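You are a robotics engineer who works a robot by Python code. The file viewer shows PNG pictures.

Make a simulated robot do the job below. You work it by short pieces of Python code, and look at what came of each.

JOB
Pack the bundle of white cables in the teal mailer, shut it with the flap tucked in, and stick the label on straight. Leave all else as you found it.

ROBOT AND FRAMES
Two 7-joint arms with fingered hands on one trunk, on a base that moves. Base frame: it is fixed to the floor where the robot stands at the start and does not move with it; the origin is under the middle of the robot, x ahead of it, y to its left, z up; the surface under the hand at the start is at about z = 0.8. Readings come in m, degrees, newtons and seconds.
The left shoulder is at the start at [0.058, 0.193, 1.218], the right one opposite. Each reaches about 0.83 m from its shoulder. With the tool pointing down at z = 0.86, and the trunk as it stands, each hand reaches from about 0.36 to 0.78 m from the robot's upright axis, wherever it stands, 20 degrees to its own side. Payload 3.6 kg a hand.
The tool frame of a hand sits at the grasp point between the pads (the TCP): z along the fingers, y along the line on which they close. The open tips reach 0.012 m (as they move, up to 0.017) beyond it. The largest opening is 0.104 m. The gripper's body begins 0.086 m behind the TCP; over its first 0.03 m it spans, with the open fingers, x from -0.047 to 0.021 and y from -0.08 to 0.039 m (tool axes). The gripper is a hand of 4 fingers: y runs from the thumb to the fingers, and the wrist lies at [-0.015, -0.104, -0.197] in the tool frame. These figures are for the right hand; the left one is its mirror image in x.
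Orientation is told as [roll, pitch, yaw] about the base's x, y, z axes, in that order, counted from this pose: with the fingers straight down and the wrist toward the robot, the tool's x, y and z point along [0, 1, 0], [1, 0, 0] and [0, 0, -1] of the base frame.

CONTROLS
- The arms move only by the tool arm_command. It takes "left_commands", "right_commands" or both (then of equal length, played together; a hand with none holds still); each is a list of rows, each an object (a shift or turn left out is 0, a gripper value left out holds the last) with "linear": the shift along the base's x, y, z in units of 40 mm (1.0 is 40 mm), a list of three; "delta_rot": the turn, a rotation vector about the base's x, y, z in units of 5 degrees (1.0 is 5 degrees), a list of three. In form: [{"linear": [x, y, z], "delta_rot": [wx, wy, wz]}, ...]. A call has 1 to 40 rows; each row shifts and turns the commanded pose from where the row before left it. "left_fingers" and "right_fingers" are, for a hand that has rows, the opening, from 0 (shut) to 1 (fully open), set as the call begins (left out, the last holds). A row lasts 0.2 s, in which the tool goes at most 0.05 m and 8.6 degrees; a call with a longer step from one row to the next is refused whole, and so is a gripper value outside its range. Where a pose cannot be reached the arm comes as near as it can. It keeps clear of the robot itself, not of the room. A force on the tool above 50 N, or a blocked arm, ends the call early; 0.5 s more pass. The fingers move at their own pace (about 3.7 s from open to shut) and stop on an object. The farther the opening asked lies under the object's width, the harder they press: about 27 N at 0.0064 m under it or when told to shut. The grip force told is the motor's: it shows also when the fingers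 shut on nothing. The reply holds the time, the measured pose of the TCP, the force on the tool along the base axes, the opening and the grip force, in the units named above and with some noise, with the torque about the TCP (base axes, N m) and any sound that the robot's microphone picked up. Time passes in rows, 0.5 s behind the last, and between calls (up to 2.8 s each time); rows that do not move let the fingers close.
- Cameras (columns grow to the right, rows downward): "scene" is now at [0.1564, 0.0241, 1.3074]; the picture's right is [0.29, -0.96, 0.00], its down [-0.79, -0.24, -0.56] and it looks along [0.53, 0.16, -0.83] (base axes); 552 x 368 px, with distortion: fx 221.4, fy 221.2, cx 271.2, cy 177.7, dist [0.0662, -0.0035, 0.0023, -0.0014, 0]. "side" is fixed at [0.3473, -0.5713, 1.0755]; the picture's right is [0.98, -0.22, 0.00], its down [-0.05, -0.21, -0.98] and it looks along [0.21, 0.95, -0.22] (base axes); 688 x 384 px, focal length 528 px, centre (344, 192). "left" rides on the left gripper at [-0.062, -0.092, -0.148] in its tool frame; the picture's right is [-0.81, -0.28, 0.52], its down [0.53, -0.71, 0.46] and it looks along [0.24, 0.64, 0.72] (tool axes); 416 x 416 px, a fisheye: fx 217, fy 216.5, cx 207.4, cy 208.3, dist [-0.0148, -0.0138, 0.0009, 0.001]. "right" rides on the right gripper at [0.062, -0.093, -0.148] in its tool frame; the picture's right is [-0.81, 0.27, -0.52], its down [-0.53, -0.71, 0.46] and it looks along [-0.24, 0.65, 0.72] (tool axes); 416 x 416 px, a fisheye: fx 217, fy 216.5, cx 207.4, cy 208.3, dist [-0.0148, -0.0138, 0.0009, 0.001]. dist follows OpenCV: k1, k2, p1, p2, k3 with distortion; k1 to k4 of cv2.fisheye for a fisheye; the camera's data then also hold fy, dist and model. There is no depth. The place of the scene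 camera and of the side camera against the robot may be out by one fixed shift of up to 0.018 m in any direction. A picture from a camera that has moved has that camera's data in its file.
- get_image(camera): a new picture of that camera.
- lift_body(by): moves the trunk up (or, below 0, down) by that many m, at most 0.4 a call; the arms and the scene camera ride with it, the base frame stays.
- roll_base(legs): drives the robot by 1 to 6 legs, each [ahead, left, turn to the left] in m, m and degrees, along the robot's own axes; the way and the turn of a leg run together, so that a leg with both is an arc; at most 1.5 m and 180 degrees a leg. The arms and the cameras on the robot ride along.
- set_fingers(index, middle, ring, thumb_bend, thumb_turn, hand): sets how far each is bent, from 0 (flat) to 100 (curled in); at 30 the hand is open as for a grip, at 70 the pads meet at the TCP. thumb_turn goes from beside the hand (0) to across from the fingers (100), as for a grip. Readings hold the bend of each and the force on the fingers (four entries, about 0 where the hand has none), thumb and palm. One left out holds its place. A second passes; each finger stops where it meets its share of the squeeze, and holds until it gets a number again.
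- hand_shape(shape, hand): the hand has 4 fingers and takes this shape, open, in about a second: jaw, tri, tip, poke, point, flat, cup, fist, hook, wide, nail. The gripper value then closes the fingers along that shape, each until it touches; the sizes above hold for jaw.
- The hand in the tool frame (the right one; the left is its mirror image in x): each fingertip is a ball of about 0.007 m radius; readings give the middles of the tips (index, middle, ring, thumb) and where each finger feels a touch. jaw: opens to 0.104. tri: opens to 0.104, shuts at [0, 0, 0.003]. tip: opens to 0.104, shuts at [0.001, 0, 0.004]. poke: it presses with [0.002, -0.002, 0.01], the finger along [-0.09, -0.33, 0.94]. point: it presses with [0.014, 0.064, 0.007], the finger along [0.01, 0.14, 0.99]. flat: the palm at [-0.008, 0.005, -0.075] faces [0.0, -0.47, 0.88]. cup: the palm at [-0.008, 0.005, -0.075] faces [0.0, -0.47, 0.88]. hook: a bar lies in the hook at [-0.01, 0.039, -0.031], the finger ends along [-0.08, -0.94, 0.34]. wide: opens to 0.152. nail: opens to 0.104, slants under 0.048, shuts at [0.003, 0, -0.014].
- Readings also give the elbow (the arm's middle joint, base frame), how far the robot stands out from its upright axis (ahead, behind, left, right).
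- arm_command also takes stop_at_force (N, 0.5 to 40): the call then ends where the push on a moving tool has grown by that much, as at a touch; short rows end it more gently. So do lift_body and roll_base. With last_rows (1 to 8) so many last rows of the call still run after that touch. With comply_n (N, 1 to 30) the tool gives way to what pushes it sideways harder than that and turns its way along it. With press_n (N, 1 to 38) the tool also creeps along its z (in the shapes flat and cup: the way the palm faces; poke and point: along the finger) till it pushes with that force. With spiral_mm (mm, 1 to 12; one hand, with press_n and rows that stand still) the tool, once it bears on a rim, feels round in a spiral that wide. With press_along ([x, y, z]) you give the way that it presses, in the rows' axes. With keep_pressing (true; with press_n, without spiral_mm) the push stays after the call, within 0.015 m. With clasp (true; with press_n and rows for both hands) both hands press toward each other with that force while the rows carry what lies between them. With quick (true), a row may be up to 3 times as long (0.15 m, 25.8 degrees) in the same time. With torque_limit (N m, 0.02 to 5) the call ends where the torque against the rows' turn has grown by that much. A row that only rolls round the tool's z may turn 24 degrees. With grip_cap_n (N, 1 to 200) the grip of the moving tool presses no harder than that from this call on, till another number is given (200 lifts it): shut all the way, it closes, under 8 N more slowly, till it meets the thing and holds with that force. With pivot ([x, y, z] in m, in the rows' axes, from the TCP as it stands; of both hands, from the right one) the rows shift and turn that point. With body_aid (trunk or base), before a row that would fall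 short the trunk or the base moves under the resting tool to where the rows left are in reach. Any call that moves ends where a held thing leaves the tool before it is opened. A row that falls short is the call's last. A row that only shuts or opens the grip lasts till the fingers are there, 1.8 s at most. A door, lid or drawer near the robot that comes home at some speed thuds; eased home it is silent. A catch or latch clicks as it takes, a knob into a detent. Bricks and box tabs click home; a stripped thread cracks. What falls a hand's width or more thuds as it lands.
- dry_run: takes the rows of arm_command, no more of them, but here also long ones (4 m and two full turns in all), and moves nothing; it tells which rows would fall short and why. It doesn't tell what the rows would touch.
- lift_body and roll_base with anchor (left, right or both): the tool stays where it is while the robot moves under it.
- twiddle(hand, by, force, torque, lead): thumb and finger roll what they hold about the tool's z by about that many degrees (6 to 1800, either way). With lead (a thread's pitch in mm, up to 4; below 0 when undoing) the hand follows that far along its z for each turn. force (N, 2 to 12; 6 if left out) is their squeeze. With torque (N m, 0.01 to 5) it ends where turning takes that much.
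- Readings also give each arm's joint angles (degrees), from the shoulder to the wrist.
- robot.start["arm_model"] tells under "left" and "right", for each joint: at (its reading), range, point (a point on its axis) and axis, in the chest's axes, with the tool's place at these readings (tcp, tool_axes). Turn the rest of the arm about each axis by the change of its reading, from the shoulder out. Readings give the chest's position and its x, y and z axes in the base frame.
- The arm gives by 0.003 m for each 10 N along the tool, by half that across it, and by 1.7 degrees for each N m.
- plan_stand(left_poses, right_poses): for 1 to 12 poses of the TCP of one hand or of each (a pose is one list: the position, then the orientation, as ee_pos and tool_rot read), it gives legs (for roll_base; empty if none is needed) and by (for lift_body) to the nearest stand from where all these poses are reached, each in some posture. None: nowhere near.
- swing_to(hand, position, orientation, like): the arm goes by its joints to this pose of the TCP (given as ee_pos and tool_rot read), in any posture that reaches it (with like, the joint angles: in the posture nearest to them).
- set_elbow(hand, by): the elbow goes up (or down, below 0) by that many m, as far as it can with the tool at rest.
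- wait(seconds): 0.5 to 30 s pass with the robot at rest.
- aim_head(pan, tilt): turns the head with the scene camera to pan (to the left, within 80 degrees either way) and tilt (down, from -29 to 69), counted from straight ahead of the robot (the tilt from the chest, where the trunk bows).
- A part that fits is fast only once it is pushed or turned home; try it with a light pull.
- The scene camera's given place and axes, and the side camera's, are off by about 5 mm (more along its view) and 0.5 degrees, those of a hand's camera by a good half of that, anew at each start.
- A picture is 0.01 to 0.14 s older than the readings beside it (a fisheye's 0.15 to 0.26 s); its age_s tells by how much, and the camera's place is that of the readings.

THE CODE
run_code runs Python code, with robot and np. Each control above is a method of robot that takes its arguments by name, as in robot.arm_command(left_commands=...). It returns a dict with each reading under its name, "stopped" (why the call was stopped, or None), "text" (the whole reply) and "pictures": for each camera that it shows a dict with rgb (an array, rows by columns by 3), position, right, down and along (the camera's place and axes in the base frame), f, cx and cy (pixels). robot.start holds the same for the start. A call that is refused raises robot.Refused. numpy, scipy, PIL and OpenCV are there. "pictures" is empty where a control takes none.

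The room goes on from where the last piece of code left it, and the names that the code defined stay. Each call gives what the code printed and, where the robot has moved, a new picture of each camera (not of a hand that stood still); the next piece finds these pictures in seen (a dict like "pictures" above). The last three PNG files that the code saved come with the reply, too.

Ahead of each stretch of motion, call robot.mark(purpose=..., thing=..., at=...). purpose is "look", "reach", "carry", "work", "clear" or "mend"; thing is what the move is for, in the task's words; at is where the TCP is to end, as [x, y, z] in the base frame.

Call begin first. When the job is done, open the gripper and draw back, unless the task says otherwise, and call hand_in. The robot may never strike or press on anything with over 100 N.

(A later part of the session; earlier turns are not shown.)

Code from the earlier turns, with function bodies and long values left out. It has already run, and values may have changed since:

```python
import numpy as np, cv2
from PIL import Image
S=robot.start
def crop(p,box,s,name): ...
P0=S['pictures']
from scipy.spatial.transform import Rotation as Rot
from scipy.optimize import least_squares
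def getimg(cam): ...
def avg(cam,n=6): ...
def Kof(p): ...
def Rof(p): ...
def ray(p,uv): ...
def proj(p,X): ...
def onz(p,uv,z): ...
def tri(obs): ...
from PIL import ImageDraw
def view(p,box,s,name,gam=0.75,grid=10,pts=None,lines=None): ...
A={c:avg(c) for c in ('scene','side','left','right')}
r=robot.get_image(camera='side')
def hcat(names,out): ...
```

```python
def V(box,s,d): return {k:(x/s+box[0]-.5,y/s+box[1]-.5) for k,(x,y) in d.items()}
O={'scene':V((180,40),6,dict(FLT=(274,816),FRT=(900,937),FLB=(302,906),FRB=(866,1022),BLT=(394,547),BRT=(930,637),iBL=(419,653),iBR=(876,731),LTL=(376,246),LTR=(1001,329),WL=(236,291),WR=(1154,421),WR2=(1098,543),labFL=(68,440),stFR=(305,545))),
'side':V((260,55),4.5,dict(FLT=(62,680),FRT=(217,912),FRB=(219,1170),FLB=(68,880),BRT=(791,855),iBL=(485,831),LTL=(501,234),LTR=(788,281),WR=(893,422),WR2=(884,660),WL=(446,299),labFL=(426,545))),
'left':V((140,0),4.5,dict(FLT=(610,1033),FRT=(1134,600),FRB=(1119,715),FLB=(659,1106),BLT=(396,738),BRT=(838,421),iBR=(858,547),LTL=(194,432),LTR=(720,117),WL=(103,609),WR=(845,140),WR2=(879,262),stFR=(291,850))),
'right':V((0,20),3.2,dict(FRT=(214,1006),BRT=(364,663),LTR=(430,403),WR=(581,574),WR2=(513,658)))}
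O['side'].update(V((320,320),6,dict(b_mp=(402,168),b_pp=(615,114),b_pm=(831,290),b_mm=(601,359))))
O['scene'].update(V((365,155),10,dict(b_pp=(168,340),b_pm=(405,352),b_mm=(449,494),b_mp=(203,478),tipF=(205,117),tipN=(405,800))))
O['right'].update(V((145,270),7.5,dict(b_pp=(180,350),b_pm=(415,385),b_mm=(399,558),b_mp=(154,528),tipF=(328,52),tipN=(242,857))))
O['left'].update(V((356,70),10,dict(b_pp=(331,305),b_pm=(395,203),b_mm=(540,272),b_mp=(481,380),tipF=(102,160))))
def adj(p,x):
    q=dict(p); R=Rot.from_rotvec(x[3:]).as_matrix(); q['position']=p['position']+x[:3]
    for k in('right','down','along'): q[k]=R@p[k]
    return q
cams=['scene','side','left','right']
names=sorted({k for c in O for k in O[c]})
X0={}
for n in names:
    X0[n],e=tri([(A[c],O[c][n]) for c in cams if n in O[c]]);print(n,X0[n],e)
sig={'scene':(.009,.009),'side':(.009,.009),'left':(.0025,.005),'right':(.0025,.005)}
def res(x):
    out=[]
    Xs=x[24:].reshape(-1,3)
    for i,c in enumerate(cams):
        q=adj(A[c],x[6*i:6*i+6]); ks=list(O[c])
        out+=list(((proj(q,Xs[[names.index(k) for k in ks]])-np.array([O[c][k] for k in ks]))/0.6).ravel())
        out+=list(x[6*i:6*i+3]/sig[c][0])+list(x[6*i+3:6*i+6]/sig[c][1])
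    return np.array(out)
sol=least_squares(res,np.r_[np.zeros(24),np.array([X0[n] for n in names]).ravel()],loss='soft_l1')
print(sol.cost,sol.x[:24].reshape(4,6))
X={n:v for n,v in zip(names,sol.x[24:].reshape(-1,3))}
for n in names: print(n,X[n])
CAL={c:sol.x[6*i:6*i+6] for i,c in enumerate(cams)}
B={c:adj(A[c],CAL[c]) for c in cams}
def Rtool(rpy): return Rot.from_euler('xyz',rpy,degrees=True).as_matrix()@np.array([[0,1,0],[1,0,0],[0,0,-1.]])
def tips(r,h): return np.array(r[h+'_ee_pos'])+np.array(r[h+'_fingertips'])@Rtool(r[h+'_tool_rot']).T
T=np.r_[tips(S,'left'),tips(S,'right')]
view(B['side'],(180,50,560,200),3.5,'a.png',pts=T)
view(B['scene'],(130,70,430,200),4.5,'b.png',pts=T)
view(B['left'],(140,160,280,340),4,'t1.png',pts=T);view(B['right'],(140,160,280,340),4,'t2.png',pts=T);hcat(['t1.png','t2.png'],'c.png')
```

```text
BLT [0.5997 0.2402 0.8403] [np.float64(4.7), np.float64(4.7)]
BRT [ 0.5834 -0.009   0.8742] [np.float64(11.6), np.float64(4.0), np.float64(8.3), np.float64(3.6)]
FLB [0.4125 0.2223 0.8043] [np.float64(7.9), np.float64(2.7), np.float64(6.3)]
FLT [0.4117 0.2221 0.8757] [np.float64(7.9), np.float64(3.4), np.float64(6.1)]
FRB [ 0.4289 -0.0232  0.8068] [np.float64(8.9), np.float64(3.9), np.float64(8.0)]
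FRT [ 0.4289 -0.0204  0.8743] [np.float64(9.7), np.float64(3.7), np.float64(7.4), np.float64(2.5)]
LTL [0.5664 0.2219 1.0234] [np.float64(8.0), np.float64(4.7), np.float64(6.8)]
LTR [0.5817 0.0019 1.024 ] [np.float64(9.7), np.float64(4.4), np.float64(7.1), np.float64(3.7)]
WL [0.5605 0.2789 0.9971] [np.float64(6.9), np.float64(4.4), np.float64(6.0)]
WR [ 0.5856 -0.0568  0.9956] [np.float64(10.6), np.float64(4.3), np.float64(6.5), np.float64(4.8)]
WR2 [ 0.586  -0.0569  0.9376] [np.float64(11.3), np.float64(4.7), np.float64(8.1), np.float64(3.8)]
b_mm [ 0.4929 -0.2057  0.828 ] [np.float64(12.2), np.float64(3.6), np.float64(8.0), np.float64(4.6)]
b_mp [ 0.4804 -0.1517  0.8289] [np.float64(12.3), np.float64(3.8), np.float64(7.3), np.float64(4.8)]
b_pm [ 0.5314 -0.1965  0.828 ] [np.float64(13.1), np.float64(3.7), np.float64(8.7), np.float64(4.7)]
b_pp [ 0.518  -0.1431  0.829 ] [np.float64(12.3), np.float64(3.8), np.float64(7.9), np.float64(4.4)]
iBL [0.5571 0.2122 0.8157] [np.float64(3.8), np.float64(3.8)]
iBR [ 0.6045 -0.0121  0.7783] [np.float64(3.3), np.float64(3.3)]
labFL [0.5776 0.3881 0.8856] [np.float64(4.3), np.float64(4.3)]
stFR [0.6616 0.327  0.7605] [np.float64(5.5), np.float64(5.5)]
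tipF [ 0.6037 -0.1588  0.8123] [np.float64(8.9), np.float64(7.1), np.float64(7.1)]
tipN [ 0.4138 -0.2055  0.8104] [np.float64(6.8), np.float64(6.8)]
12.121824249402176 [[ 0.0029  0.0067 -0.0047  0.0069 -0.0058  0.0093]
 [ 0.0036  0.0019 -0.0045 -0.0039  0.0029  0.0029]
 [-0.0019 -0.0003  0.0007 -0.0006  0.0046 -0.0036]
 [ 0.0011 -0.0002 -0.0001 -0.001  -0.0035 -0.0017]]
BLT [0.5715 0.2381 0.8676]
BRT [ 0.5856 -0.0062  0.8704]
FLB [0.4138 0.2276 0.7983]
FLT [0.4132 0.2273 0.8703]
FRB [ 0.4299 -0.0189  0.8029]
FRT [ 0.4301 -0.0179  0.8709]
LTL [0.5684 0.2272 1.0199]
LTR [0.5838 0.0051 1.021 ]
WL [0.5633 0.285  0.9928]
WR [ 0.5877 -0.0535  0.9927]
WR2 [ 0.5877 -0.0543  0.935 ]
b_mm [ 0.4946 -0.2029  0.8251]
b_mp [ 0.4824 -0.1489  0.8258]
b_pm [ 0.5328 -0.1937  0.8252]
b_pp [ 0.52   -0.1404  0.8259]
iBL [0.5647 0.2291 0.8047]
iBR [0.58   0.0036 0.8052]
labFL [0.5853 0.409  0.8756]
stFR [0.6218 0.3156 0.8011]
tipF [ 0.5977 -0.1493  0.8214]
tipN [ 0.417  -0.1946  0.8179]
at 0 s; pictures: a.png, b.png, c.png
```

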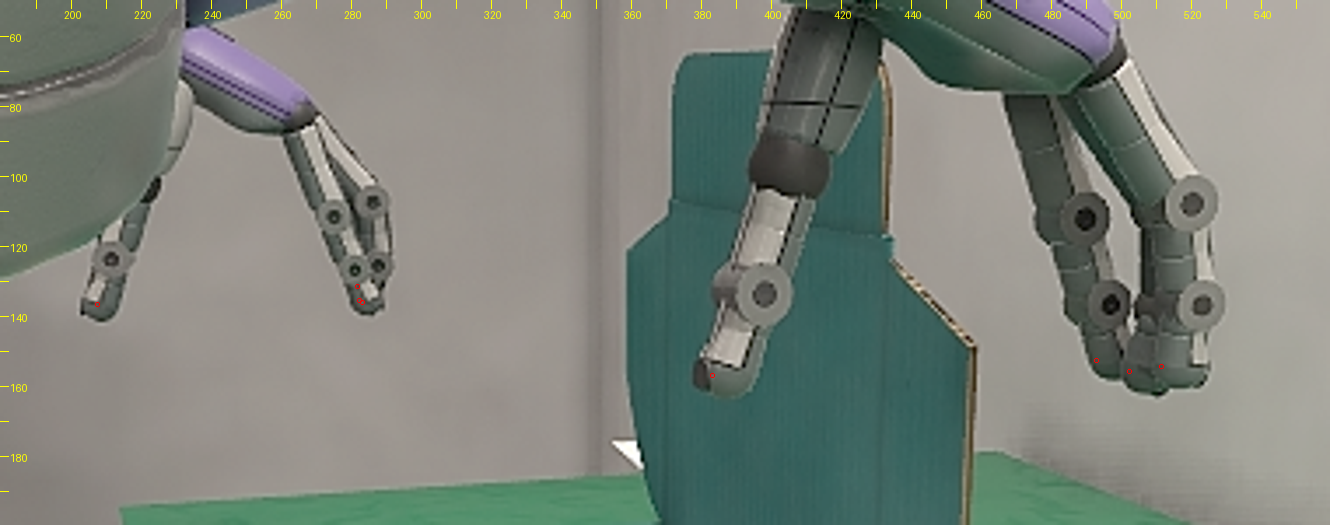

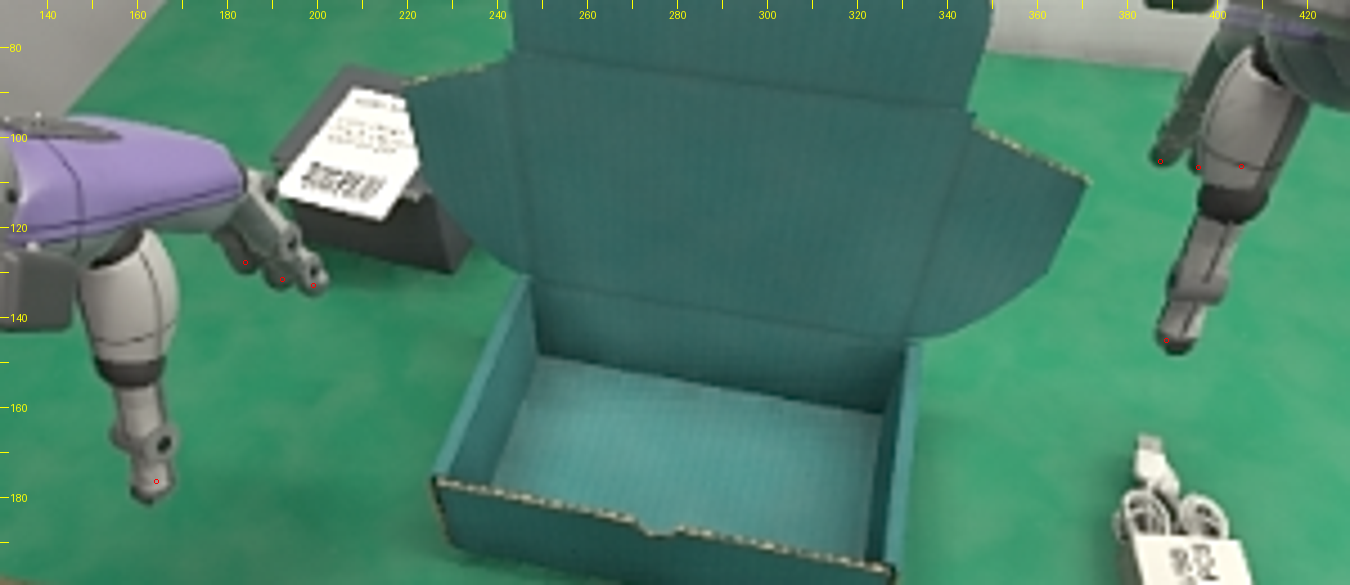

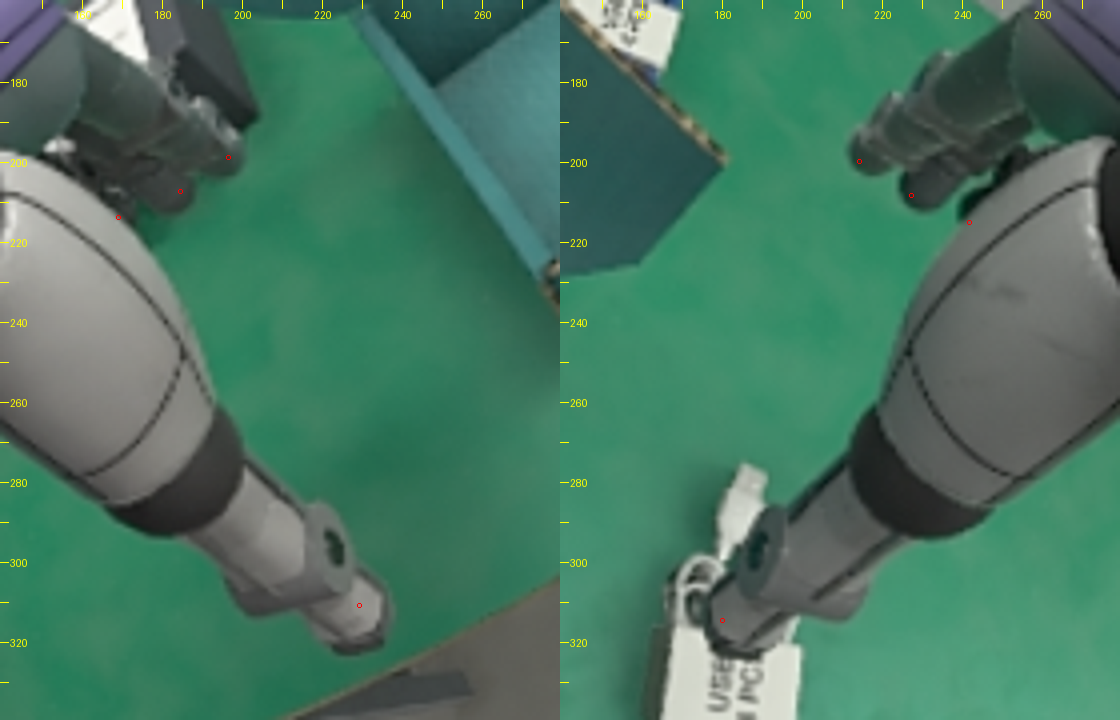

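```python
from scipy.interpolate import PchipInterpolator, CubicSpline
from scipy.spatial.transform import RotationSpline, Slerp
R0=np.array([[0,1,0],[1,0,0],[0,0,-1.]])
def rpy(R): return Rot.from_matrix(R@R0.T).as_euler('xyz',degrees=True)
ST={'r':S}
def cur(h): r=ST['r']; return np.array(r[h+'_ee_pos'],float),Rtool(r[h+'_tool_rot'])
def dense(way,vl=0.035,va=7.):
    P=np.array([w[0] for w in way],float);Rs=Rot.from_matrix([w[1] for w in way])
    d=[max(np.linalg.norm(P[i+1]-P[i])/vl,np.degrees((Rs[i+1]*Rs[i].inv()).magnitude())/va,1e-3) for i in range(len(P)-1)]
    t=np.r_[0,np.cumsum(d)]
    return t[-1],PchipInterpolator(t/t[-1],P),Slerp(t/t[-1],Rs)
def ease(n):
    v=np.minimum(1,np.minimum(np.arange(1,n+1),np.arange(n,0,-1))/2.5); return np.clip(np.r_[0,np.cumsum(v)]/v.sum(),0,1)
def torows(P,Rs):
    return [{'linear':list(map(float,(P[i+1]-P[i])/0.04)),'delta_rot':list(map(float,np.degrees((Rs[i+1]*Rs[i].inv()).as_rotvec())/5))} for i in range(len(P)-1)]
def plan(left=None,right=None,vl=0.035,va=7.,n=None,start=None):
    D={h:dense([(start or {}).get(h) or cur(h)]+list(w),vl,va) for h,w in (('left',left),('right',right)) if w}
    n=n or int(np.ceil(max(d[0] for d in D.values())+1.6))
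    while True:
        s=ease(n); out={h+'_commands':torows(d[1](s),d[2](s)) for h,d in D.items()}
        if all(np.linalg.norm(r['linear'])<1.22 and np.linalg.norm(r['delta_rot'])<1.68 for v in out.values() for r in v): return out
        n+=1
def show(r,hs=('left','right')):
    print('t',r.get('time_s'),'stopped',r['stopped'])
    for h in hs:
        print(h,*[f"{k}={r[h+'_'+k]}" for k in ('ee_pos','tool_rot','contact_force','width','gripper_force','finger forces','joint angles')])
    known=set(S.keys())
    for k in r:
        if k not in known: print(k,r[k])
def go(rows,**kw):
    r=robot.arm_command(**rows,**kw); ST['r']=r; show(r,[k.split('_')[0] for k in rows]); return r
def dry(rows):
    r=robot.dry_run(**rows); print(len(list(rows.values())[0]),'rows:',r['text']); return r
bc=np.mean([X[k] for k in('b_mm','b_mp','b_pm','b_pp')],0)
ax=X['b_pm']+X['b_pp']-X['b_mm']-X['b_mp']; ay=X['b_mp']+X['b_pp']-X['b_mm']-X['b_pm']
print(bc,np.degrees(np.arctan2(ax[1],ax[0])),np.degrees(np.arctan2(ay[1],ay[0])),np.linalg.norm(ay)/2)
Rg=Rtool([0,0,103]); pg=np.r_[bc[:2],0.820]+0.004*Rg[:,0]
w1=[(np.array([0.535,-0.15,0.975]),Rtool([0,0,35])),(pg+[0,0,0.06],Rg)]
dry(plan(right=w1+[(pg,Rg)]))
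dry(plan(right=w1+[(pg,Rg),(pg+[0,0,0.11],Rtool([0,0,90])),(np.array([0.497,0.114,0.93]),Rtool([0,0,4])),(np.array([0.497,0.114,0.825]),Rtool([0,0,4]))],vl=.1,va=30,n=40) if 0 else {'right_commands':torows(np.array([cur('right')[0],w1[0][0],w1[1][0],pg,pg+[0,0,.11],[0.48,-0.03,0.93],[0.497,0.114,0.93],[0.497,0.114,0.825]]),Rot.from_matrix([Rtool([0,0,a]) for a in(0,35,103,103,90,45,4,4)]))})
```

```text
[ 0.5074 -0.1715  0.8255] 13.187941284403069 103.10987390648154 0.055092715173949626
19 rows: right hand would fall short: row 8, 9, 10, 11, 12, 13, 14, 15, 16, 17 (row 8: joint 7 at its end (1 is at the shoulder); short by 0.006 m and 5.0 degrees; another posture of the arm reaches the last pose; with body_aid the robot looks for a place from which the rows are in reach)
right fingertips at the last pose, as now bent (base frame): [[0.485, -0.118, 0.817], [0.501, -0.113, 0.816], [0.518, -0.109, 0.82], [0.517, -0.23, 0.818]]
7 rows: right hand would fall short: row 2, 3, 4, 5 (row 2: joint 7 at its end (1 is at the shoulder); short by 0.089 m and 59.0 degrees; another posture of the arm reaches the last pose; with body_aid the robot looks for a place from which the rows are in reach)
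right fingertips at the last pose, as now bent (base frame): [[0.555, 0.124, 0.822], [0.557, 0.107, 0.821], [0.558, 0.09, 0.825], [0.438, 0.109, 0.823]]
at 0 s; pictures: scene, side
```

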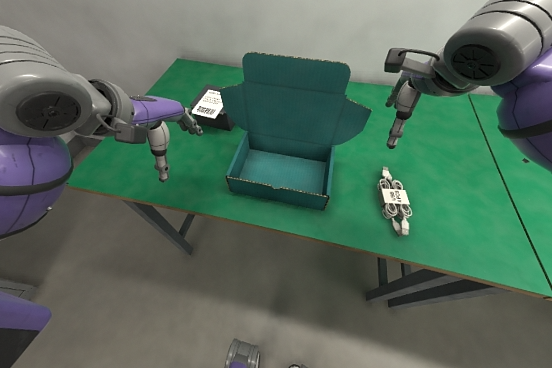

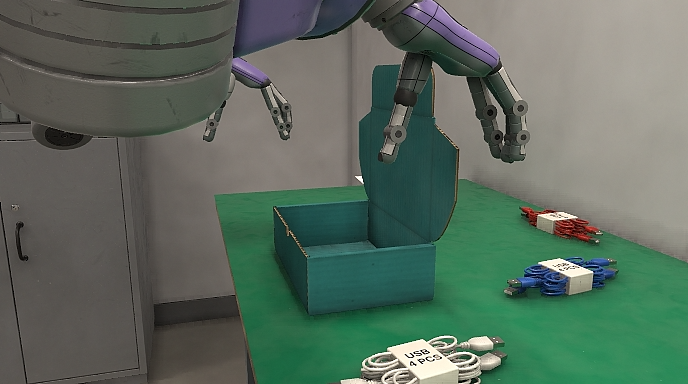

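```python
AM=S['arm_model']
def chest(r=None):
    r=r or ST['r']; return np.array(r['chest position']),np.array(r['chest axes']).T
def rv(a,t):
    a=np.array(a)/np.linalg.norm(a);K=np.array([[0,-a[2],a[1]],[a[2],0,-a[0]],[-a[1],a[0],0]]);return np.eye(3)+np.sin(t)*K+(1-np.cos(t))*K@K
def fk(h,q,full=False):
    m=AM[h]; t,R=chest(); pts=[];axs=[]
    for i in range(7):
        p=np.array(m['point'][i]); pts.append(R@p+t); axs.append(R@np.array(m['axis'][i]))
        Ri=rv(m['axis'][i],np.radians(q[i]-m['at'][i])); t=t+R@(p-Ri@p); R=R@Ri
    P=R@np.array(m['tcp'])+t; Rt=R@np.array(m['tool_axes']).T
    return (P,Rt,np.array(pts),np.array(axs)) if full else (P,Rt)
for h in('left','right'):
    P,Rt,pts,axs=fk(h,S[h+'_joint angles'],True);print(P,rpy(Rt));print(pts); print((pts[5:]-P)@Rt,axs[6]@Rt)
def ik(h,P,Rt,q0,it=60,center=0.0):
    q=np.array(q0,float); rg=np.array(AM[h]['range'])
    for k in range(it):
        p,R,pts,axs=fk(h,q,True)
        e=np.r_[P-p,0.3*Rot.from_matrix(Rt@R.T).as_rotvec()]
        J=np.r_[np.cross(axs,p-pts).T,0.3*axs.T]
        Ji=J.T@np.linalg.inv(J@J.T+1e-5*np.eye(6)); dq=Ji@e
        if center and k<it-8:
            z=(q-rg.mean(1))/(np.ptp(rg,axis=1)/2); dq+=(np.eye(7)-Ji@J)@(-center*z**5)
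        m=np.abs(dq).max(); dq*=min(1,0.3/max(m,1e-9))
        q=np.clip(q+np.degrees(dq),rg[:,0],rg[:,1])
        if not center and np.linalg.norm(e)<1e-5:break
    return q,np.linalg.norm(e),pts[3]
YAW=3.8
Rb=Rot.from_euler('z',YAW,degrees=True).as_matrix(); H=np.array([0.5755,0.1155,0.871])
for n in names: print(n,(X[n]-H)@Rb)
qR=S['right_joint angles']; qRf=np.array(qR)*[1,1,1,1,1,-1,1]+[0,0,0,0,180,0,180]; qL=S['left_joint angles']
def frame(z,y):
    z=np.array(z,float);z/=np.linalg.norm(z);y=np.array(y,float);y-=z*(y@z);y/=np.linalg.norm(y);return np.stack([np.cross(y,z),y,z],1)
tests={'g103':(pg,Rg),'g-77':(pg,Rtool([0,0,-77])),'place':(np.array([0.497,0.114,0.825]),Rtool([0,0,4]))}
Rw=Rb@frame([.77,.64,0],[.64,-.77,0])
tests['wing0']=(H+Rb@[0.01,-0.17,0.09]-Rw@[-.011,.059,.004],Rw);tests['wing1']=(H+Rb@[-0.045,-0.095,0.09]-Rw@[-.011,.059,.004],Rw)
Rw=Rb@frame([.77,0,-.64],[.64,0,.77])
tests['flap0']=(H+Rb@[0.01,-0.03,0.22]-Rw@[-.011,.059,.004],Rw);tests['flap1']=(H+Rb@[-0.05,-0.03,0.13]-Rw@[-.011,.059,.004],Rw)
for k,(P,Rt) in tests.items():
    for q0 in(qR,qRf):
        q,e,el=ik('right',P,Rt,q0,center=.2);print(k,q.round(0),round(e,4),el)
print(ik('left',pg,Rtool([0,0,-77]),qL,center=.2))
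```

```text
[0.3777 0.2814 0.9753] [0.0092 0.0294 0.0382]
[[0.0581 0.124  1.2176]
 [0.0581 0.192  1.2176]
 [0.0542 0.2589 1.1522]
 [0.0741 0.4194 1.0026]
 [0.153  0.3909 1.0505]
 [0.2734 0.2963 1.1726]
 [0.3065 0.2963 1.1286]]
[[ 0.015  -0.1044 -0.1972]
 [ 0.015  -0.0713 -0.1532]] [-0.     -0.6017 -0.7985]
[ 0.5544 -0.0905  0.9956] [ 0.0619 -0.0953  0.0551]
[[ 0.0581 -0.1252  1.2176]
 [ 0.0581 -0.1932  1.2176]
 [ 0.1277 -0.2445  1.1817]
 [ 0.309  -0.343   1.1044]
 [ 0.372  -0.2731  1.1267]
 [ 0.4496 -0.1058  1.1926]
 [ 0.4828 -0.1058  1.1488]]
[[-0.015  -0.1044 -0.1972]
 [-0.015  -0.0713 -0.1533]] [-0.      0.6019  0.7986]
BLT [ 0.0041  0.1226 -0.0034]
BRT [ 0.002  -0.1221 -0.0006]
FLB [-0.1539  0.1225 -0.0727]
FLT [-0.1546  0.1223 -0.0007]
FRB [-0.1542 -0.1245 -0.0681]
FRT [-0.1539 -0.1235 -0.0001]
LTL [0.0003 0.1119 0.1489]
LTR [ 0.001  -0.1107  0.15  ]
WL [-0.001   0.1699  0.1218]
WR [ 0.0009 -0.1694  0.1217]
WR2 [ 0.0009 -0.1702  0.064 ]
b_mm [-0.1019 -0.3124 -0.0459]
b_mp [-0.1104 -0.2577 -0.0452]
b_pm [-0.0631 -0.3057 -0.0458]
b_pp [-0.0724 -0.2517 -0.0451]
iBL [-0.0032  0.1141 -0.0663]
iBR [-0.003  -0.112  -0.0658]
labFL [0.0292 0.2922 0.0046]
stFR [ 0.0595  0.1966 -0.0699]
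tipF [ 0.0046 -0.2657 -0.0496]
tipN [-0.1787 -0.2989 -0.0531]
g103 [  81.   24.  -54.   43.  -88.   84. -172.] 0.5464 [ 0.3162 -0.2965  1.0731]
g103 [ 76.  38. -61.  68.  99. -77. -85.] 0.0 [ 0.2733 -0.3661  1.0692]
g-77 [ 106.   24. -117.   89. -117.   92.  -29.] 0.0 [ 0.3495 -0.2951  1.1638]
g-77 [  81.   27.  -81.   89.   36. -110.  135.] 0.0 [ 0.3057 -0.3106  1.0655]
place [ 102.    0. -114.   85. -141.   68.  -78.] 0.0 [ 0.3619 -0.1687  1.1447]
place [ 76.   4. -80.  85.  16. -82.  75.] 0.0 [ 0.3078 -0.1846  1.0285]
wing0 [  16.  -23.   -3.  108. -158.   15. -136.] 0.0074 [ 0.0497 -0.0697  0.9298]
wing0 [ 19.  -7. -17. 108. -35. -17. 115.] 0.0 [ 0.0626 -0.1469  0.9077]
wing1 [   3.  -23.  -14.  111. -160.    7. -144.] 0.0566 [-0.0176 -0.0646  0.9421]
wing1 [ 12. -10. -30. 110. -67. -23. 140.] 0.0 [ 0.0206 -0.1267  0.9137]
flap0 [ 135.   -9. -134.  110. -160.   95.  -40.] 0.0 [ 0.3498 -0.126   1.3105]
flap0 [ 62.   5. -64. 110. -39. -79.  61.] 0.0 [ 0.2633 -0.1932  0.9808]
flap1 [ 123.  -18. -143.  110. -160.  107.  -29.] 0.0 [ 0.3491 -0.0798  1.2439]
flap1 [ 44.   7. -67. 110. -57. -72.  67.] 0.0 [ 0.1788 -0.2034  0.9286]
(array([ 77.3031,  -1.1109, -68.8793,  61.3932,  63.7959, -54.8105,
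       -26.0982]), np.float64(2.5738952725304696e-16), array([0.3154, 0.1587, 1.0419]))
at 0 s; pictures: none, as the robot has not moved
```

```python
lean=Rot.from_euler('y',10,degrees=True).as_matrix()
Rg=Rtool([0,0,-76.9])@lean; print(Rg[:,2],rpy(Rg))
pg=np.r_[bc[:2],0.822]+0.003*Rtool([0,0,-76.9])[:,0]
Rp=Rtool([0,0,YAW])@lean
bx=lambda u,v,w:H+Rb@np.array([u,v,w])
pp=bx(-0.077,0.003,0);pp[2]=0.828
w1=[(np.array([0.525,-0.15,0.96]),Rtool([0,0,-42])@Rot.from_euler('y',7,degrees=True).as_matrix()),(pg+[-0.003,0,0.055],Rg)]
def simrows(h,rows,start=None):
    P,R=start or cur(h); out=[]
    for r in rows[h+'_commands']:
        P=P+0.04*np.array(r['linear']); R=Rot.from_rotvec(np.radians(5*np.array(r['delta_rot']))).as_matrix()@R; out.append((P,R))
    return out
rows=plan(right=w1+[(pg,Rg)]);dry(rows)
for P,R in simrows('right',rows): print(P,'cam in box',(P+R@[.068,-.103,-.16]-H)@Rb,'idx',(P+R@[.006,.066,0]-H)@Rb)
W=[cur('right')]+w1+[(pg,Rg),(pg+[-0.015,0,.09],Rg),(np.array([0.47,-0.04,0.93]),Rtool([0,0,-25])@lean),(pp+[0,0,.09],Rp),(pp,Rp)]
def longrows(h,W): return {h+'_commands':torows(np.array([w[0] for w in W]),Rot.from_matrix([w[1] for w in W]))}
dry(longrows('right',W))
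```

```text
[ 0.1691  0.0394 -0.9848] [ 10.    0.  -76.9]
15 rows: every row is in reach
right fingertips at the last pose, as now bent (base frame): [[0.53, -0.226, 0.82], [0.514, -0.231, 0.816], [0.497, -0.235, 0.817], [0.498, -0.114, 0.82]]
[ 0.552  -0.0946  0.9947] cam in box [-0.133  -0.1301  0.2838] idx [ 0.0288 -0.2095  0.124 ]
[ 0.548  -0.104   0.9932] cam in box [-0.1312 -0.1331  0.2828] idx [ 0.0238 -0.2246  0.1229]
[ 0.5431 -0.1151  0.9895] cam in box [-0.1281 -0.137   0.28  ] idx [ 0.017  -0.2428  0.1195]
[ 0.5385 -0.1252  0.9841] cam in box [-0.124  -0.1411  0.2757] idx [ 0.0096 -0.2599  0.1143]
[ 0.5341 -0.1343  0.9775] cam in box [-0.119  -0.1452  0.2703] idx [ 0.0017 -0.2756  0.1077]
[ 0.5299 -0.1421  0.97  ] cam in box [-0.1133 -0.1493  0.2642] idx [-0.0067 -0.2897  0.1   ]
[ 0.5259 -0.1487  0.9619] cam in box [-0.107  -0.1533  0.2576] idx [-0.0156 -0.3021  0.0917]
[ 0.5219 -0.1542  0.9529] cam in box [-0.1004 -0.1559  0.2491] idx [-0.0251 -0.313   0.0828]
[ 0.5174 -0.1597  0.941 ] cam in box [-0.094  -0.1591  0.2375] idx [-0.0356 -0.3231  0.071 ]
[ 0.5132 -0.1645  0.9262] cam in box [-0.0872 -0.1631  0.2232] idx [-0.0465 -0.332   0.0564]
[ 0.5097 -0.1683  0.9088] cam in box [-0.0795 -0.1673  0.2062] idx [-0.0569 -0.3391  0.039 ]
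[ 0.5077 -0.1705  0.8887] cam in box [-0.0705 -0.1713  0.1868] idx [-0.0662 -0.3439  0.0188]
[ 0.5076 -0.1708  0.8645] cam in box [-0.0647 -0.1732  0.1629] idx [-0.0702 -0.3454 -0.0055]
[ 0.5092 -0.1708  0.8369] cam in box [-0.0631 -0.1733  0.1353] idx [-0.0686 -0.3455 -0.033 ]
[ 0.5103 -0.1708  0.822 ] cam in box [-0.062  -0.1734  0.1204] idx [-0.0675 -0.3455 -0.048 ]
7 rows: every row is in reach
right fingertips at the last pose, as now bent (base frame): [[0.556, 0.123, 0.826], [0.558, 0.107, 0.822], [0.559, 0.089, 0.823], [0.44, 0.109, 0.826]]
at 0 s; pictures: scene, side
```

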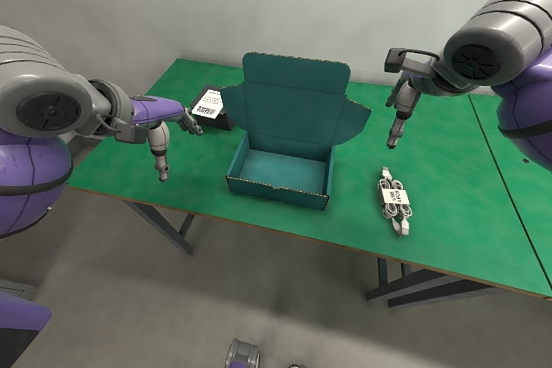

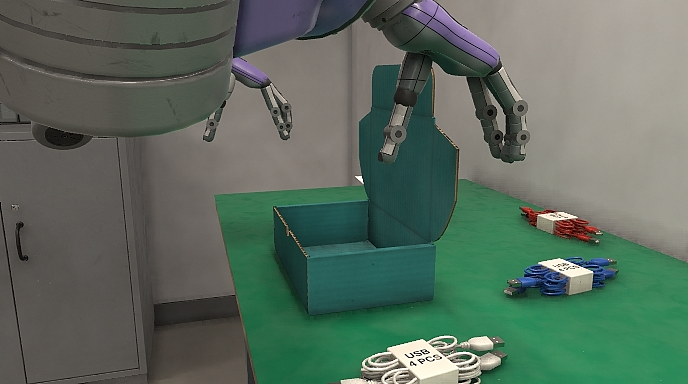

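```python
robot.mark(purpose='reach',thing='bundle of white cables',at=list(map(float,pg)))
w1[1]=(pg+[-0.002,0,0.04],Rg)
r=go(plan(right=w1),right_fingers=0.76)
def pic(c,n=3): return adj(avg(c,n),CAL[c]) if c in('scene','side') else handadj(avg(c,n),c)
def handadj(p,c):
    R=Rof(p)@Rof(A[c]).T; return adj(p,np.r_[R@CAL[c][:3],R@CAL[c][3:]])
band=[X[k] for k in('b_mm','b_mp','b_pp','b_pm','b_mm')]
pr=pic('right');ps=pic('side')
view(pr,(60,100,340,380),3.5,'a.png',pts=tips(r,'right'),lines=[band])
view(ps,(280,120,560,384),3.5,'b.png',pts=tips(r,'right'),lines=[band])
print(r['text'])
```

```text
t 3.1 stopped None
right ee_pos=[0.5091, -0.1705, 0.8636] tool_rot=[9.8, 0.1, -77.0] contact_force=[0.7, -0.7, 0.4] width=0.0785 gripper_force=0.1 finger forces=[0.0, 0.0, 0.0, 0.0, 0.0, 0.1] joint angles=[93.2, 32.6, -93.7, 100.9, -136.9, 106.2, -30.2]
right joints allow a turn about the tool's z of [270.0, -70.0]
time_s: 3.1
left_ee_pos: [0.3783, 0.282, 0.9758]
left_tool_rot: [0.0, 0.0, 0.0]
left_contact_force: [0.2, 0.3, 0.4]
left_ft_torque: [0.01, -0.04, 0.01]
left_width: 0.1036
left_gripper_force: 0.1
left_shape: jaw
left_bend: [30.0, 30.0, 30.0, 30.0, 97.0]
left_finger forces: [0.0, 0.1, 0.1, 0.1, 0.0, 0.0]
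left_fingertips: [[-0.0057, 0.0584, 0.0033], [0.0105, 0.0587, 0.0041], [0.0285, 0.0598, -0.0001], [0.0, -0.0593, 0.0018]]
left_joint angles: [20.2, 45.6, 12.9, 143.7, 42.9, -97.4, 29.2]
left_elbow: [0.0735, 0.4202, 1.0027]
right_ee_pos: [0.5091, -0.1705, 0.8636]
right_tool_rot: [9.8, 0.1, -77.0]
right_contact_force: [0.7, -0.7, 0.4]
right_ft_torque: [0.02, -0.04, 0.0]
right_width: 0.0785
right_gripper_force: 0.1
right_shape: jaw
right_bend: [40.0, 40.0, 40.0, 40.0, 99.0]
right_finger forces: [0.0, 0.0, 0.0, 0.0, 0.0, 0.1]
right_fingertips: [[0.0067, 0.0469, 0.004], [-0.0105, 0.0466, 0.0037], [-0.0269, 0.0473, -0.0002], [-0.0002, -0.0475, 0.0033]]
right_joint angles: [93.2, 32.6, -93.7, 100.9, -136.9, 106.2, -30.2]
right_elbow: [0.3181, -0.3371, 1.1173]
right joints allow a turn about the tool's z of: [270.0, -70.0]
trunk travel left (down, up): [-0.447, 0.089]
robot x, y, heading: [0.0059, 0.0017, 0.1]
stands out: [0.534, 0.26, 0.498, 0.399]
chest position: [0.0398, -0.0006, 1.2257]
chest axes: [[0.9168, 0.0, -0.3994], [0.0, 1.0, 0.0], [0.3994, 0.0, 0.9168]]
head pan, tilt: [16.9, 56.2]
at 3 s; pictures: scene, right, side, a.png, b.png
```

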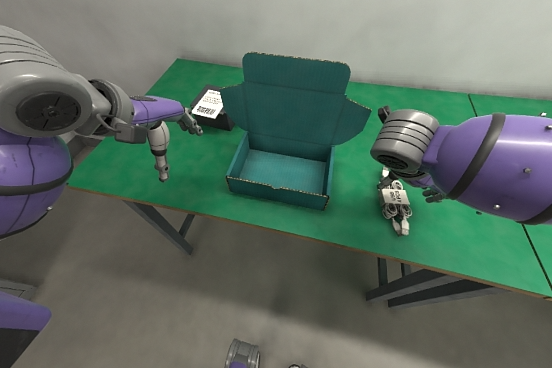

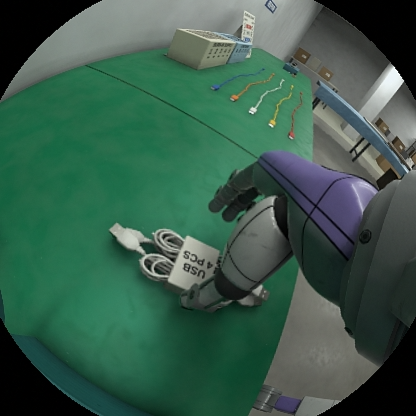

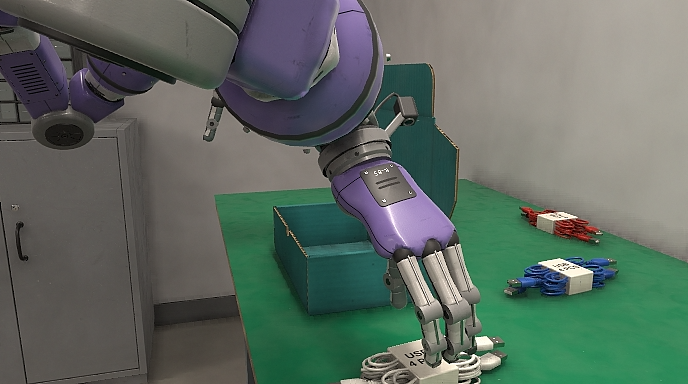

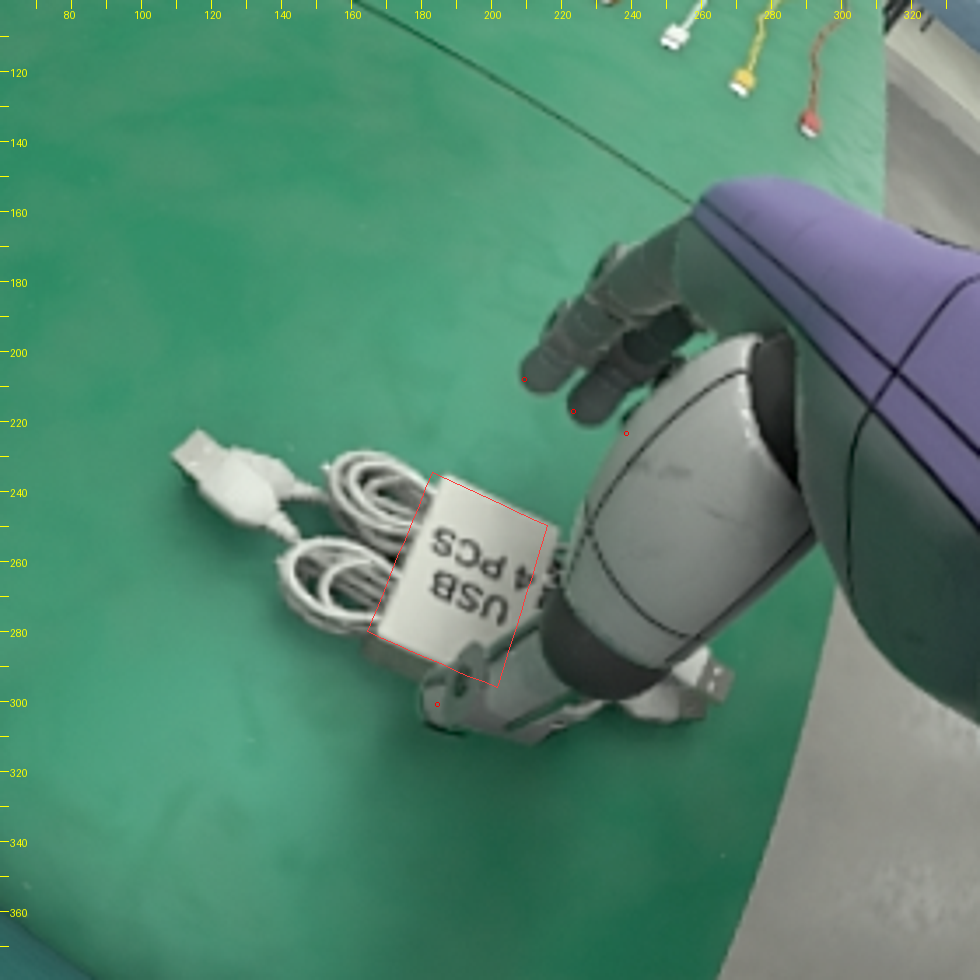

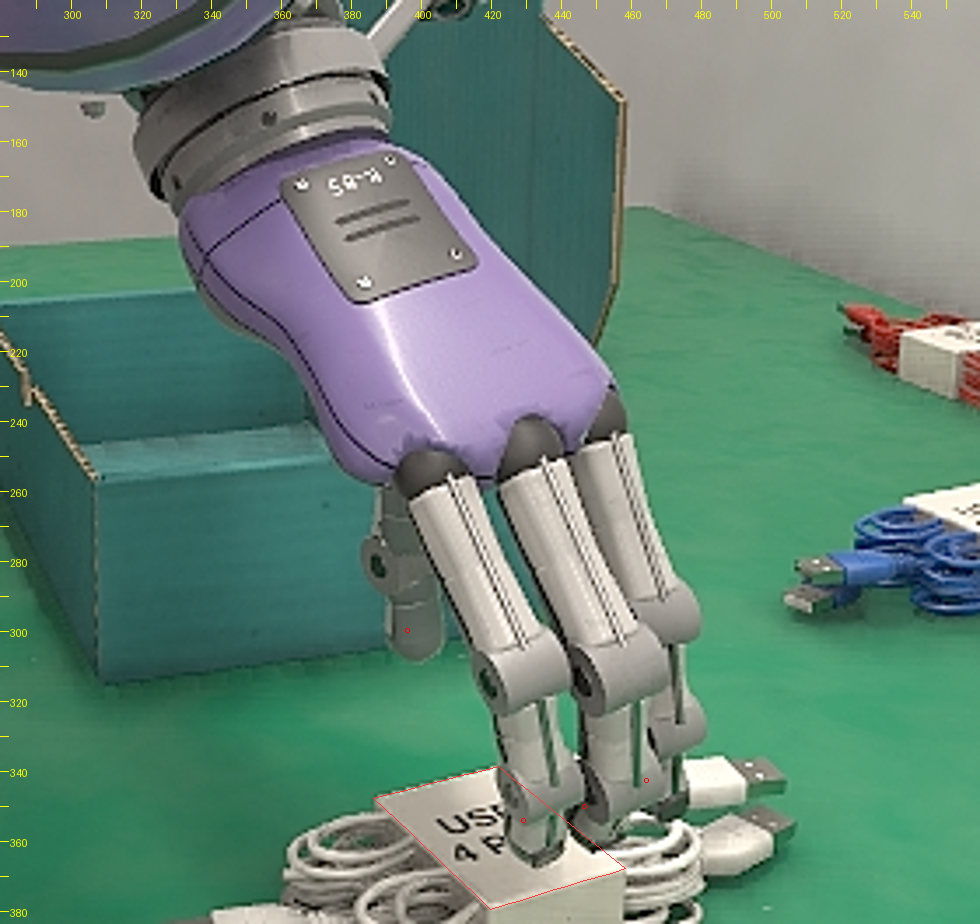

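```python
LOG=[('right',pr),('side',ps)]
pg[2]=0.8195; pg[0]-=0.001
rows=plan(right=[(pg,Rg)],vl=0.02)
r=go(rows)
Z={'linear':[0,0,0],'delta_rot':[0,0,0]}
r=go({'right_commands':[Z]*5},right_fingers=0.0,grip_cap_n=14)
print(r['text'][r['text'].find('right_ee_pos'):])
```

```text
t 4.4 stopped None
right ee_pos=[0.5102, -0.1698, 0.8186] tool_rot=[9.8, 0.0, -76.9] contact_force=[-0.5, -0.2, -0.4] width=0.0785 gripper_force=0.2 finger forces=[0.0, 0.0, 0.1, 0.0, 0.0, 0.0] joint angles=[94.7, 29.8, -103.2, 95.2, -135.7, 97.9, -25.9]
right joints allow a turn about the tool's z of [270.0, -60.0]
t 7.0 stopped None
right ee_pos=[0.5102, -0.1699, 0.8182] tool_rot=[9.8, 0.0, -76.9] contact_force=[-0.3, -0.2, -0.8] width=0.0486 gripper_force=14.1 finger forces=[7.6, 3.9, 2.4, 0.0, 13.8, 0.1] joint angles=[94.6, 29.8, -103.2, 95.2, -135.7, 97.8, -25.9]
left_mean force [0.04, 0.03, -0.03]
right_mean force [-0.07, -0.08, -0.03]
right_touch [[0.0065, 0.0248, 0.0036], [-0.0113, 0.0243, 0.0033], [-0.0258, 0.023, 0.0013], [0.0009, -0.0316, 0.0027]]
right joints allow a turn about the tool's z of [270.0, -60.0]
right_ee_pos: [0.5102, -0.1699, 0.8182]
right_tool_rot: [9.8, 0.0, -76.9]
right_contact_force: [-0.3, -0.2, -0.8]
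right_mean force: [-0.07, -0.08, -0.03]
right_ft_torque: [-0.04, -0.03, 0.01]
right_width: 0.0486
right_gripper_force: 14.1
right_shape: jaw
right_bend: [53.0, 53.0, 54.0, 52.0, 100.0]
right_finger forces: [7.6, 3.9, 2.4, 0.0, 13.8, 0.1]
right_fingertips: [[0.006, 0.0291, 0.0034], [-0.0103, 0.029, 0.0046], [-0.0285, 0.0276, -0.0004], [0.0015, -0.0361, 0.003]]
right_touch: [[0.0065, 0.0248, 0.0036], [-0.0113, 0.0243, 0.0033], [-0.0258, 0.023, 0.0013], [0.0009, -0.0316, 0.0027]]
right_joint angles: [94.6, 29.8, -103.2, 95.2, -135.7, 97.8, -25.9]
right_elbow: [0.326, -0.3268, 1.1182]
right joints allow a turn about the tool's z of: [270.0, -60.0]
trunk travel left (down, up): [-0.447, 0.089]
robot x, y, heading: [0.0059, 0.0017, 0.1]
stands out: [0.534, 0.26, 0.498, 0.393]
chest position: [0.0399, -0.0006, 1.2253]
chest axes: [[0.9165, 0.0, -0.4], [0.0, 1.0, 0.0], [0.4, 0.0, 0.9165]]
head pan, tilt: [16.9, 56.2]
at 7 s; pictures: scene, right, side
```

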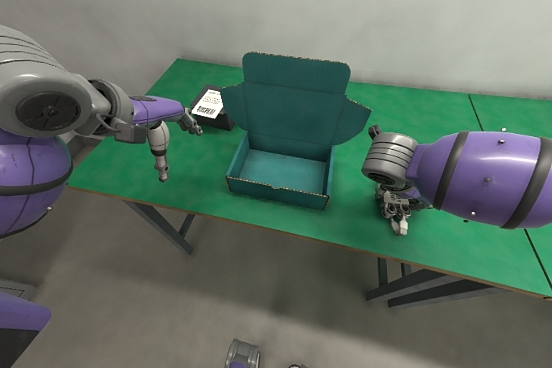

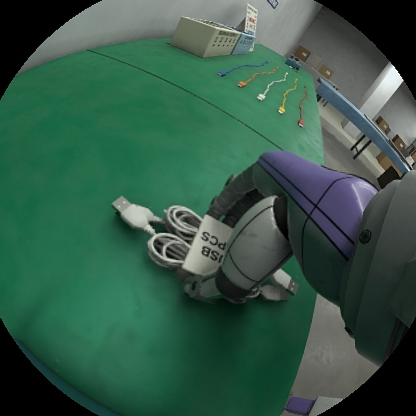

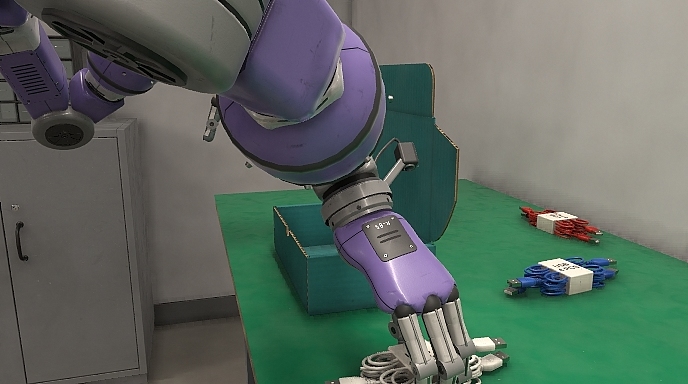

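```python
LOG.append(('right',pic('right')));LOG.append(('side',pic('side')))
Pg,Rgm=cur('right')
ends=(np.array([X['tipF'],X['tipN']])-Pg)@Rgm
pp=bx(-0.074,0.005,0);pp[2]=0.8235
w2=[(Pg+[-0.008,0.002,.05],Rtool([0,0,-72])@lean),(np.array([0.49,-0.125,0.915]),Rtool([0,0,-48])@lean),(np.array([0.49,-0.02,0.925]),Rtool([0,0,-18])@lean),(pp+[-0.002,-0.01,.092],Rtool([0,0,2])@lean),(pp+[0,0,.075],Rp)]
rows=plan(right=w2); ok=dry(rows)
bad=False
for P,R in simrows('right',rows):
    e=(P+ends@R.T-H)@Rb; print((P-H)@Rb,e[0],e[1])
    if e[0][1]>-0.19 and (e[0][0]>-0.015 or e[0][2]<0.025): bad=True
if not bad and 'every row' in ok['text']:
    robot.mark(purpose='carry',thing='bundle of white cables',at=list(map(float,pp)))
    r=go(rows)
    def boxlines(H=H,Rb=Rb):
        f=lambda *a:H+Rb@np.array(a)
        return [[f(0.002,.123,0),f(-.154,.123,0),f(-.154,-.123,0),f(0.002,-.123,0)],[f(-.154,.123,0),f(-.154,.123,-.07),f(-.154,-.123,-.07),f(-.154,-.123,0)],[f(0,.111,0),f(0,.111,.15),f(0,-.111,.15),f(0,-.111,0)]]
    pr=pic('right');ps=pic('side');pl=pic('left');LOG+=[('right',pr),('side',ps),('left',pl)]
    view(pr,(0,0,416,416),2.8,'a.png',pts=tips(r,'right'),lines=boxlines())
    view(pl,(200,40,416,256),4.5,'b.png',pts=tips(r,'right'),lines=boxlines())
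    view(ps,(250,100,470,320),4.5,'c.png',pts=tips(r,'right'),lines=boxlines())
```

```text
15 rows: every row is in reach
right fingertips at the last pose, as now bent (base frame): [[0.528, 0.123, 0.895], [0.529, 0.106, 0.892], [0.53, 0.088, 0.893], [0.464, 0.113, 0.895]]
[-0.0865 -0.2801 -0.0367] [ 0.0019 -0.2633 -0.0334] [-0.1806 -0.3007 -0.037 ]
[-0.0908 -0.2785 -0.009 ] [-0.0033 -0.2576 -0.0055] [-0.1839 -0.3036 -0.0095]
[-0.0951 -0.2736  0.0118] [-0.0104 -0.2435  0.0153] [-0.1851 -0.3083  0.0112]
[-0.099  -0.2617  0.0281] [-0.0185 -0.2216  0.0316] [-0.184  -0.3071  0.0275]
[-0.1012 -0.2459  0.0395] [-0.0262 -0.1963  0.043 ] [-0.1802 -0.3013  0.0389]
[-0.1009 -0.2292  0.0452] [-0.0325 -0.1709  0.0487] [-0.1726 -0.2937  0.0446]
[-0.0996 -0.209   0.0488] [-0.0387 -0.1428  0.0523] [-0.1629 -0.2817  0.0482]
[-0.098  -0.1849  0.0515] [-0.0456 -0.1118  0.055 ] [-0.152  -0.2647  0.0509]
[-0.0962 -0.158   0.0534] [-0.053  -0.0792  0.0568] [-0.1401 -0.2439  0.0528]
[-0.0943 -0.1297  0.054 ] [-0.061  -0.0462  0.0575] [-0.1275 -0.2202  0.0534]
[-0.0909 -0.0957  0.0534] [-0.0659 -0.0094  0.0569] [-0.1152 -0.189   0.0528]
[-0.0856 -0.0568  0.0515] [-0.069   0.0316  0.055 ] [-0.1008 -0.152   0.0509]
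[-0.0798 -0.0214  0.0479] [-0.0718  0.0681  0.0514] [-0.0858 -0.1177  0.0473]
[-0.0759 -0.0015  0.0416] [-0.0741  0.0884  0.0451] [-0.0751 -0.0979  0.041 ]
[-0.074   0.005   0.0275] [-0.0742  0.0949  0.031 ] [-0.0711 -0.0914  0.0269]
t 10.4 stopped None
right ee_pos=[0.5008, 0.1146, 0.8962] tool_rot=[10.5, 0.2, 4.0] contact_force=[0.0, -0.2, -0.8] width=0.0488 gripper_force=14.6 finger forces=[7.1, 4.0, 3.0, 0.0, 14.0, 0.0] joint angles=[105.7, 10.1, -105.0, 96.6, -139.3, 66.5, -78.0]
right_touch [[0.0063, 0.0252, 0.0037], [-0.0108, 0.0239, 0.0038], [-0.0266, 0.0235, 0.0], [0.0006, -0.032, 0.003]]
right joints allow a turn about the tool's z of [100.0, -110.0]
at 10 s; pictures: scene, right, side, a.png, b.png, c.png
```

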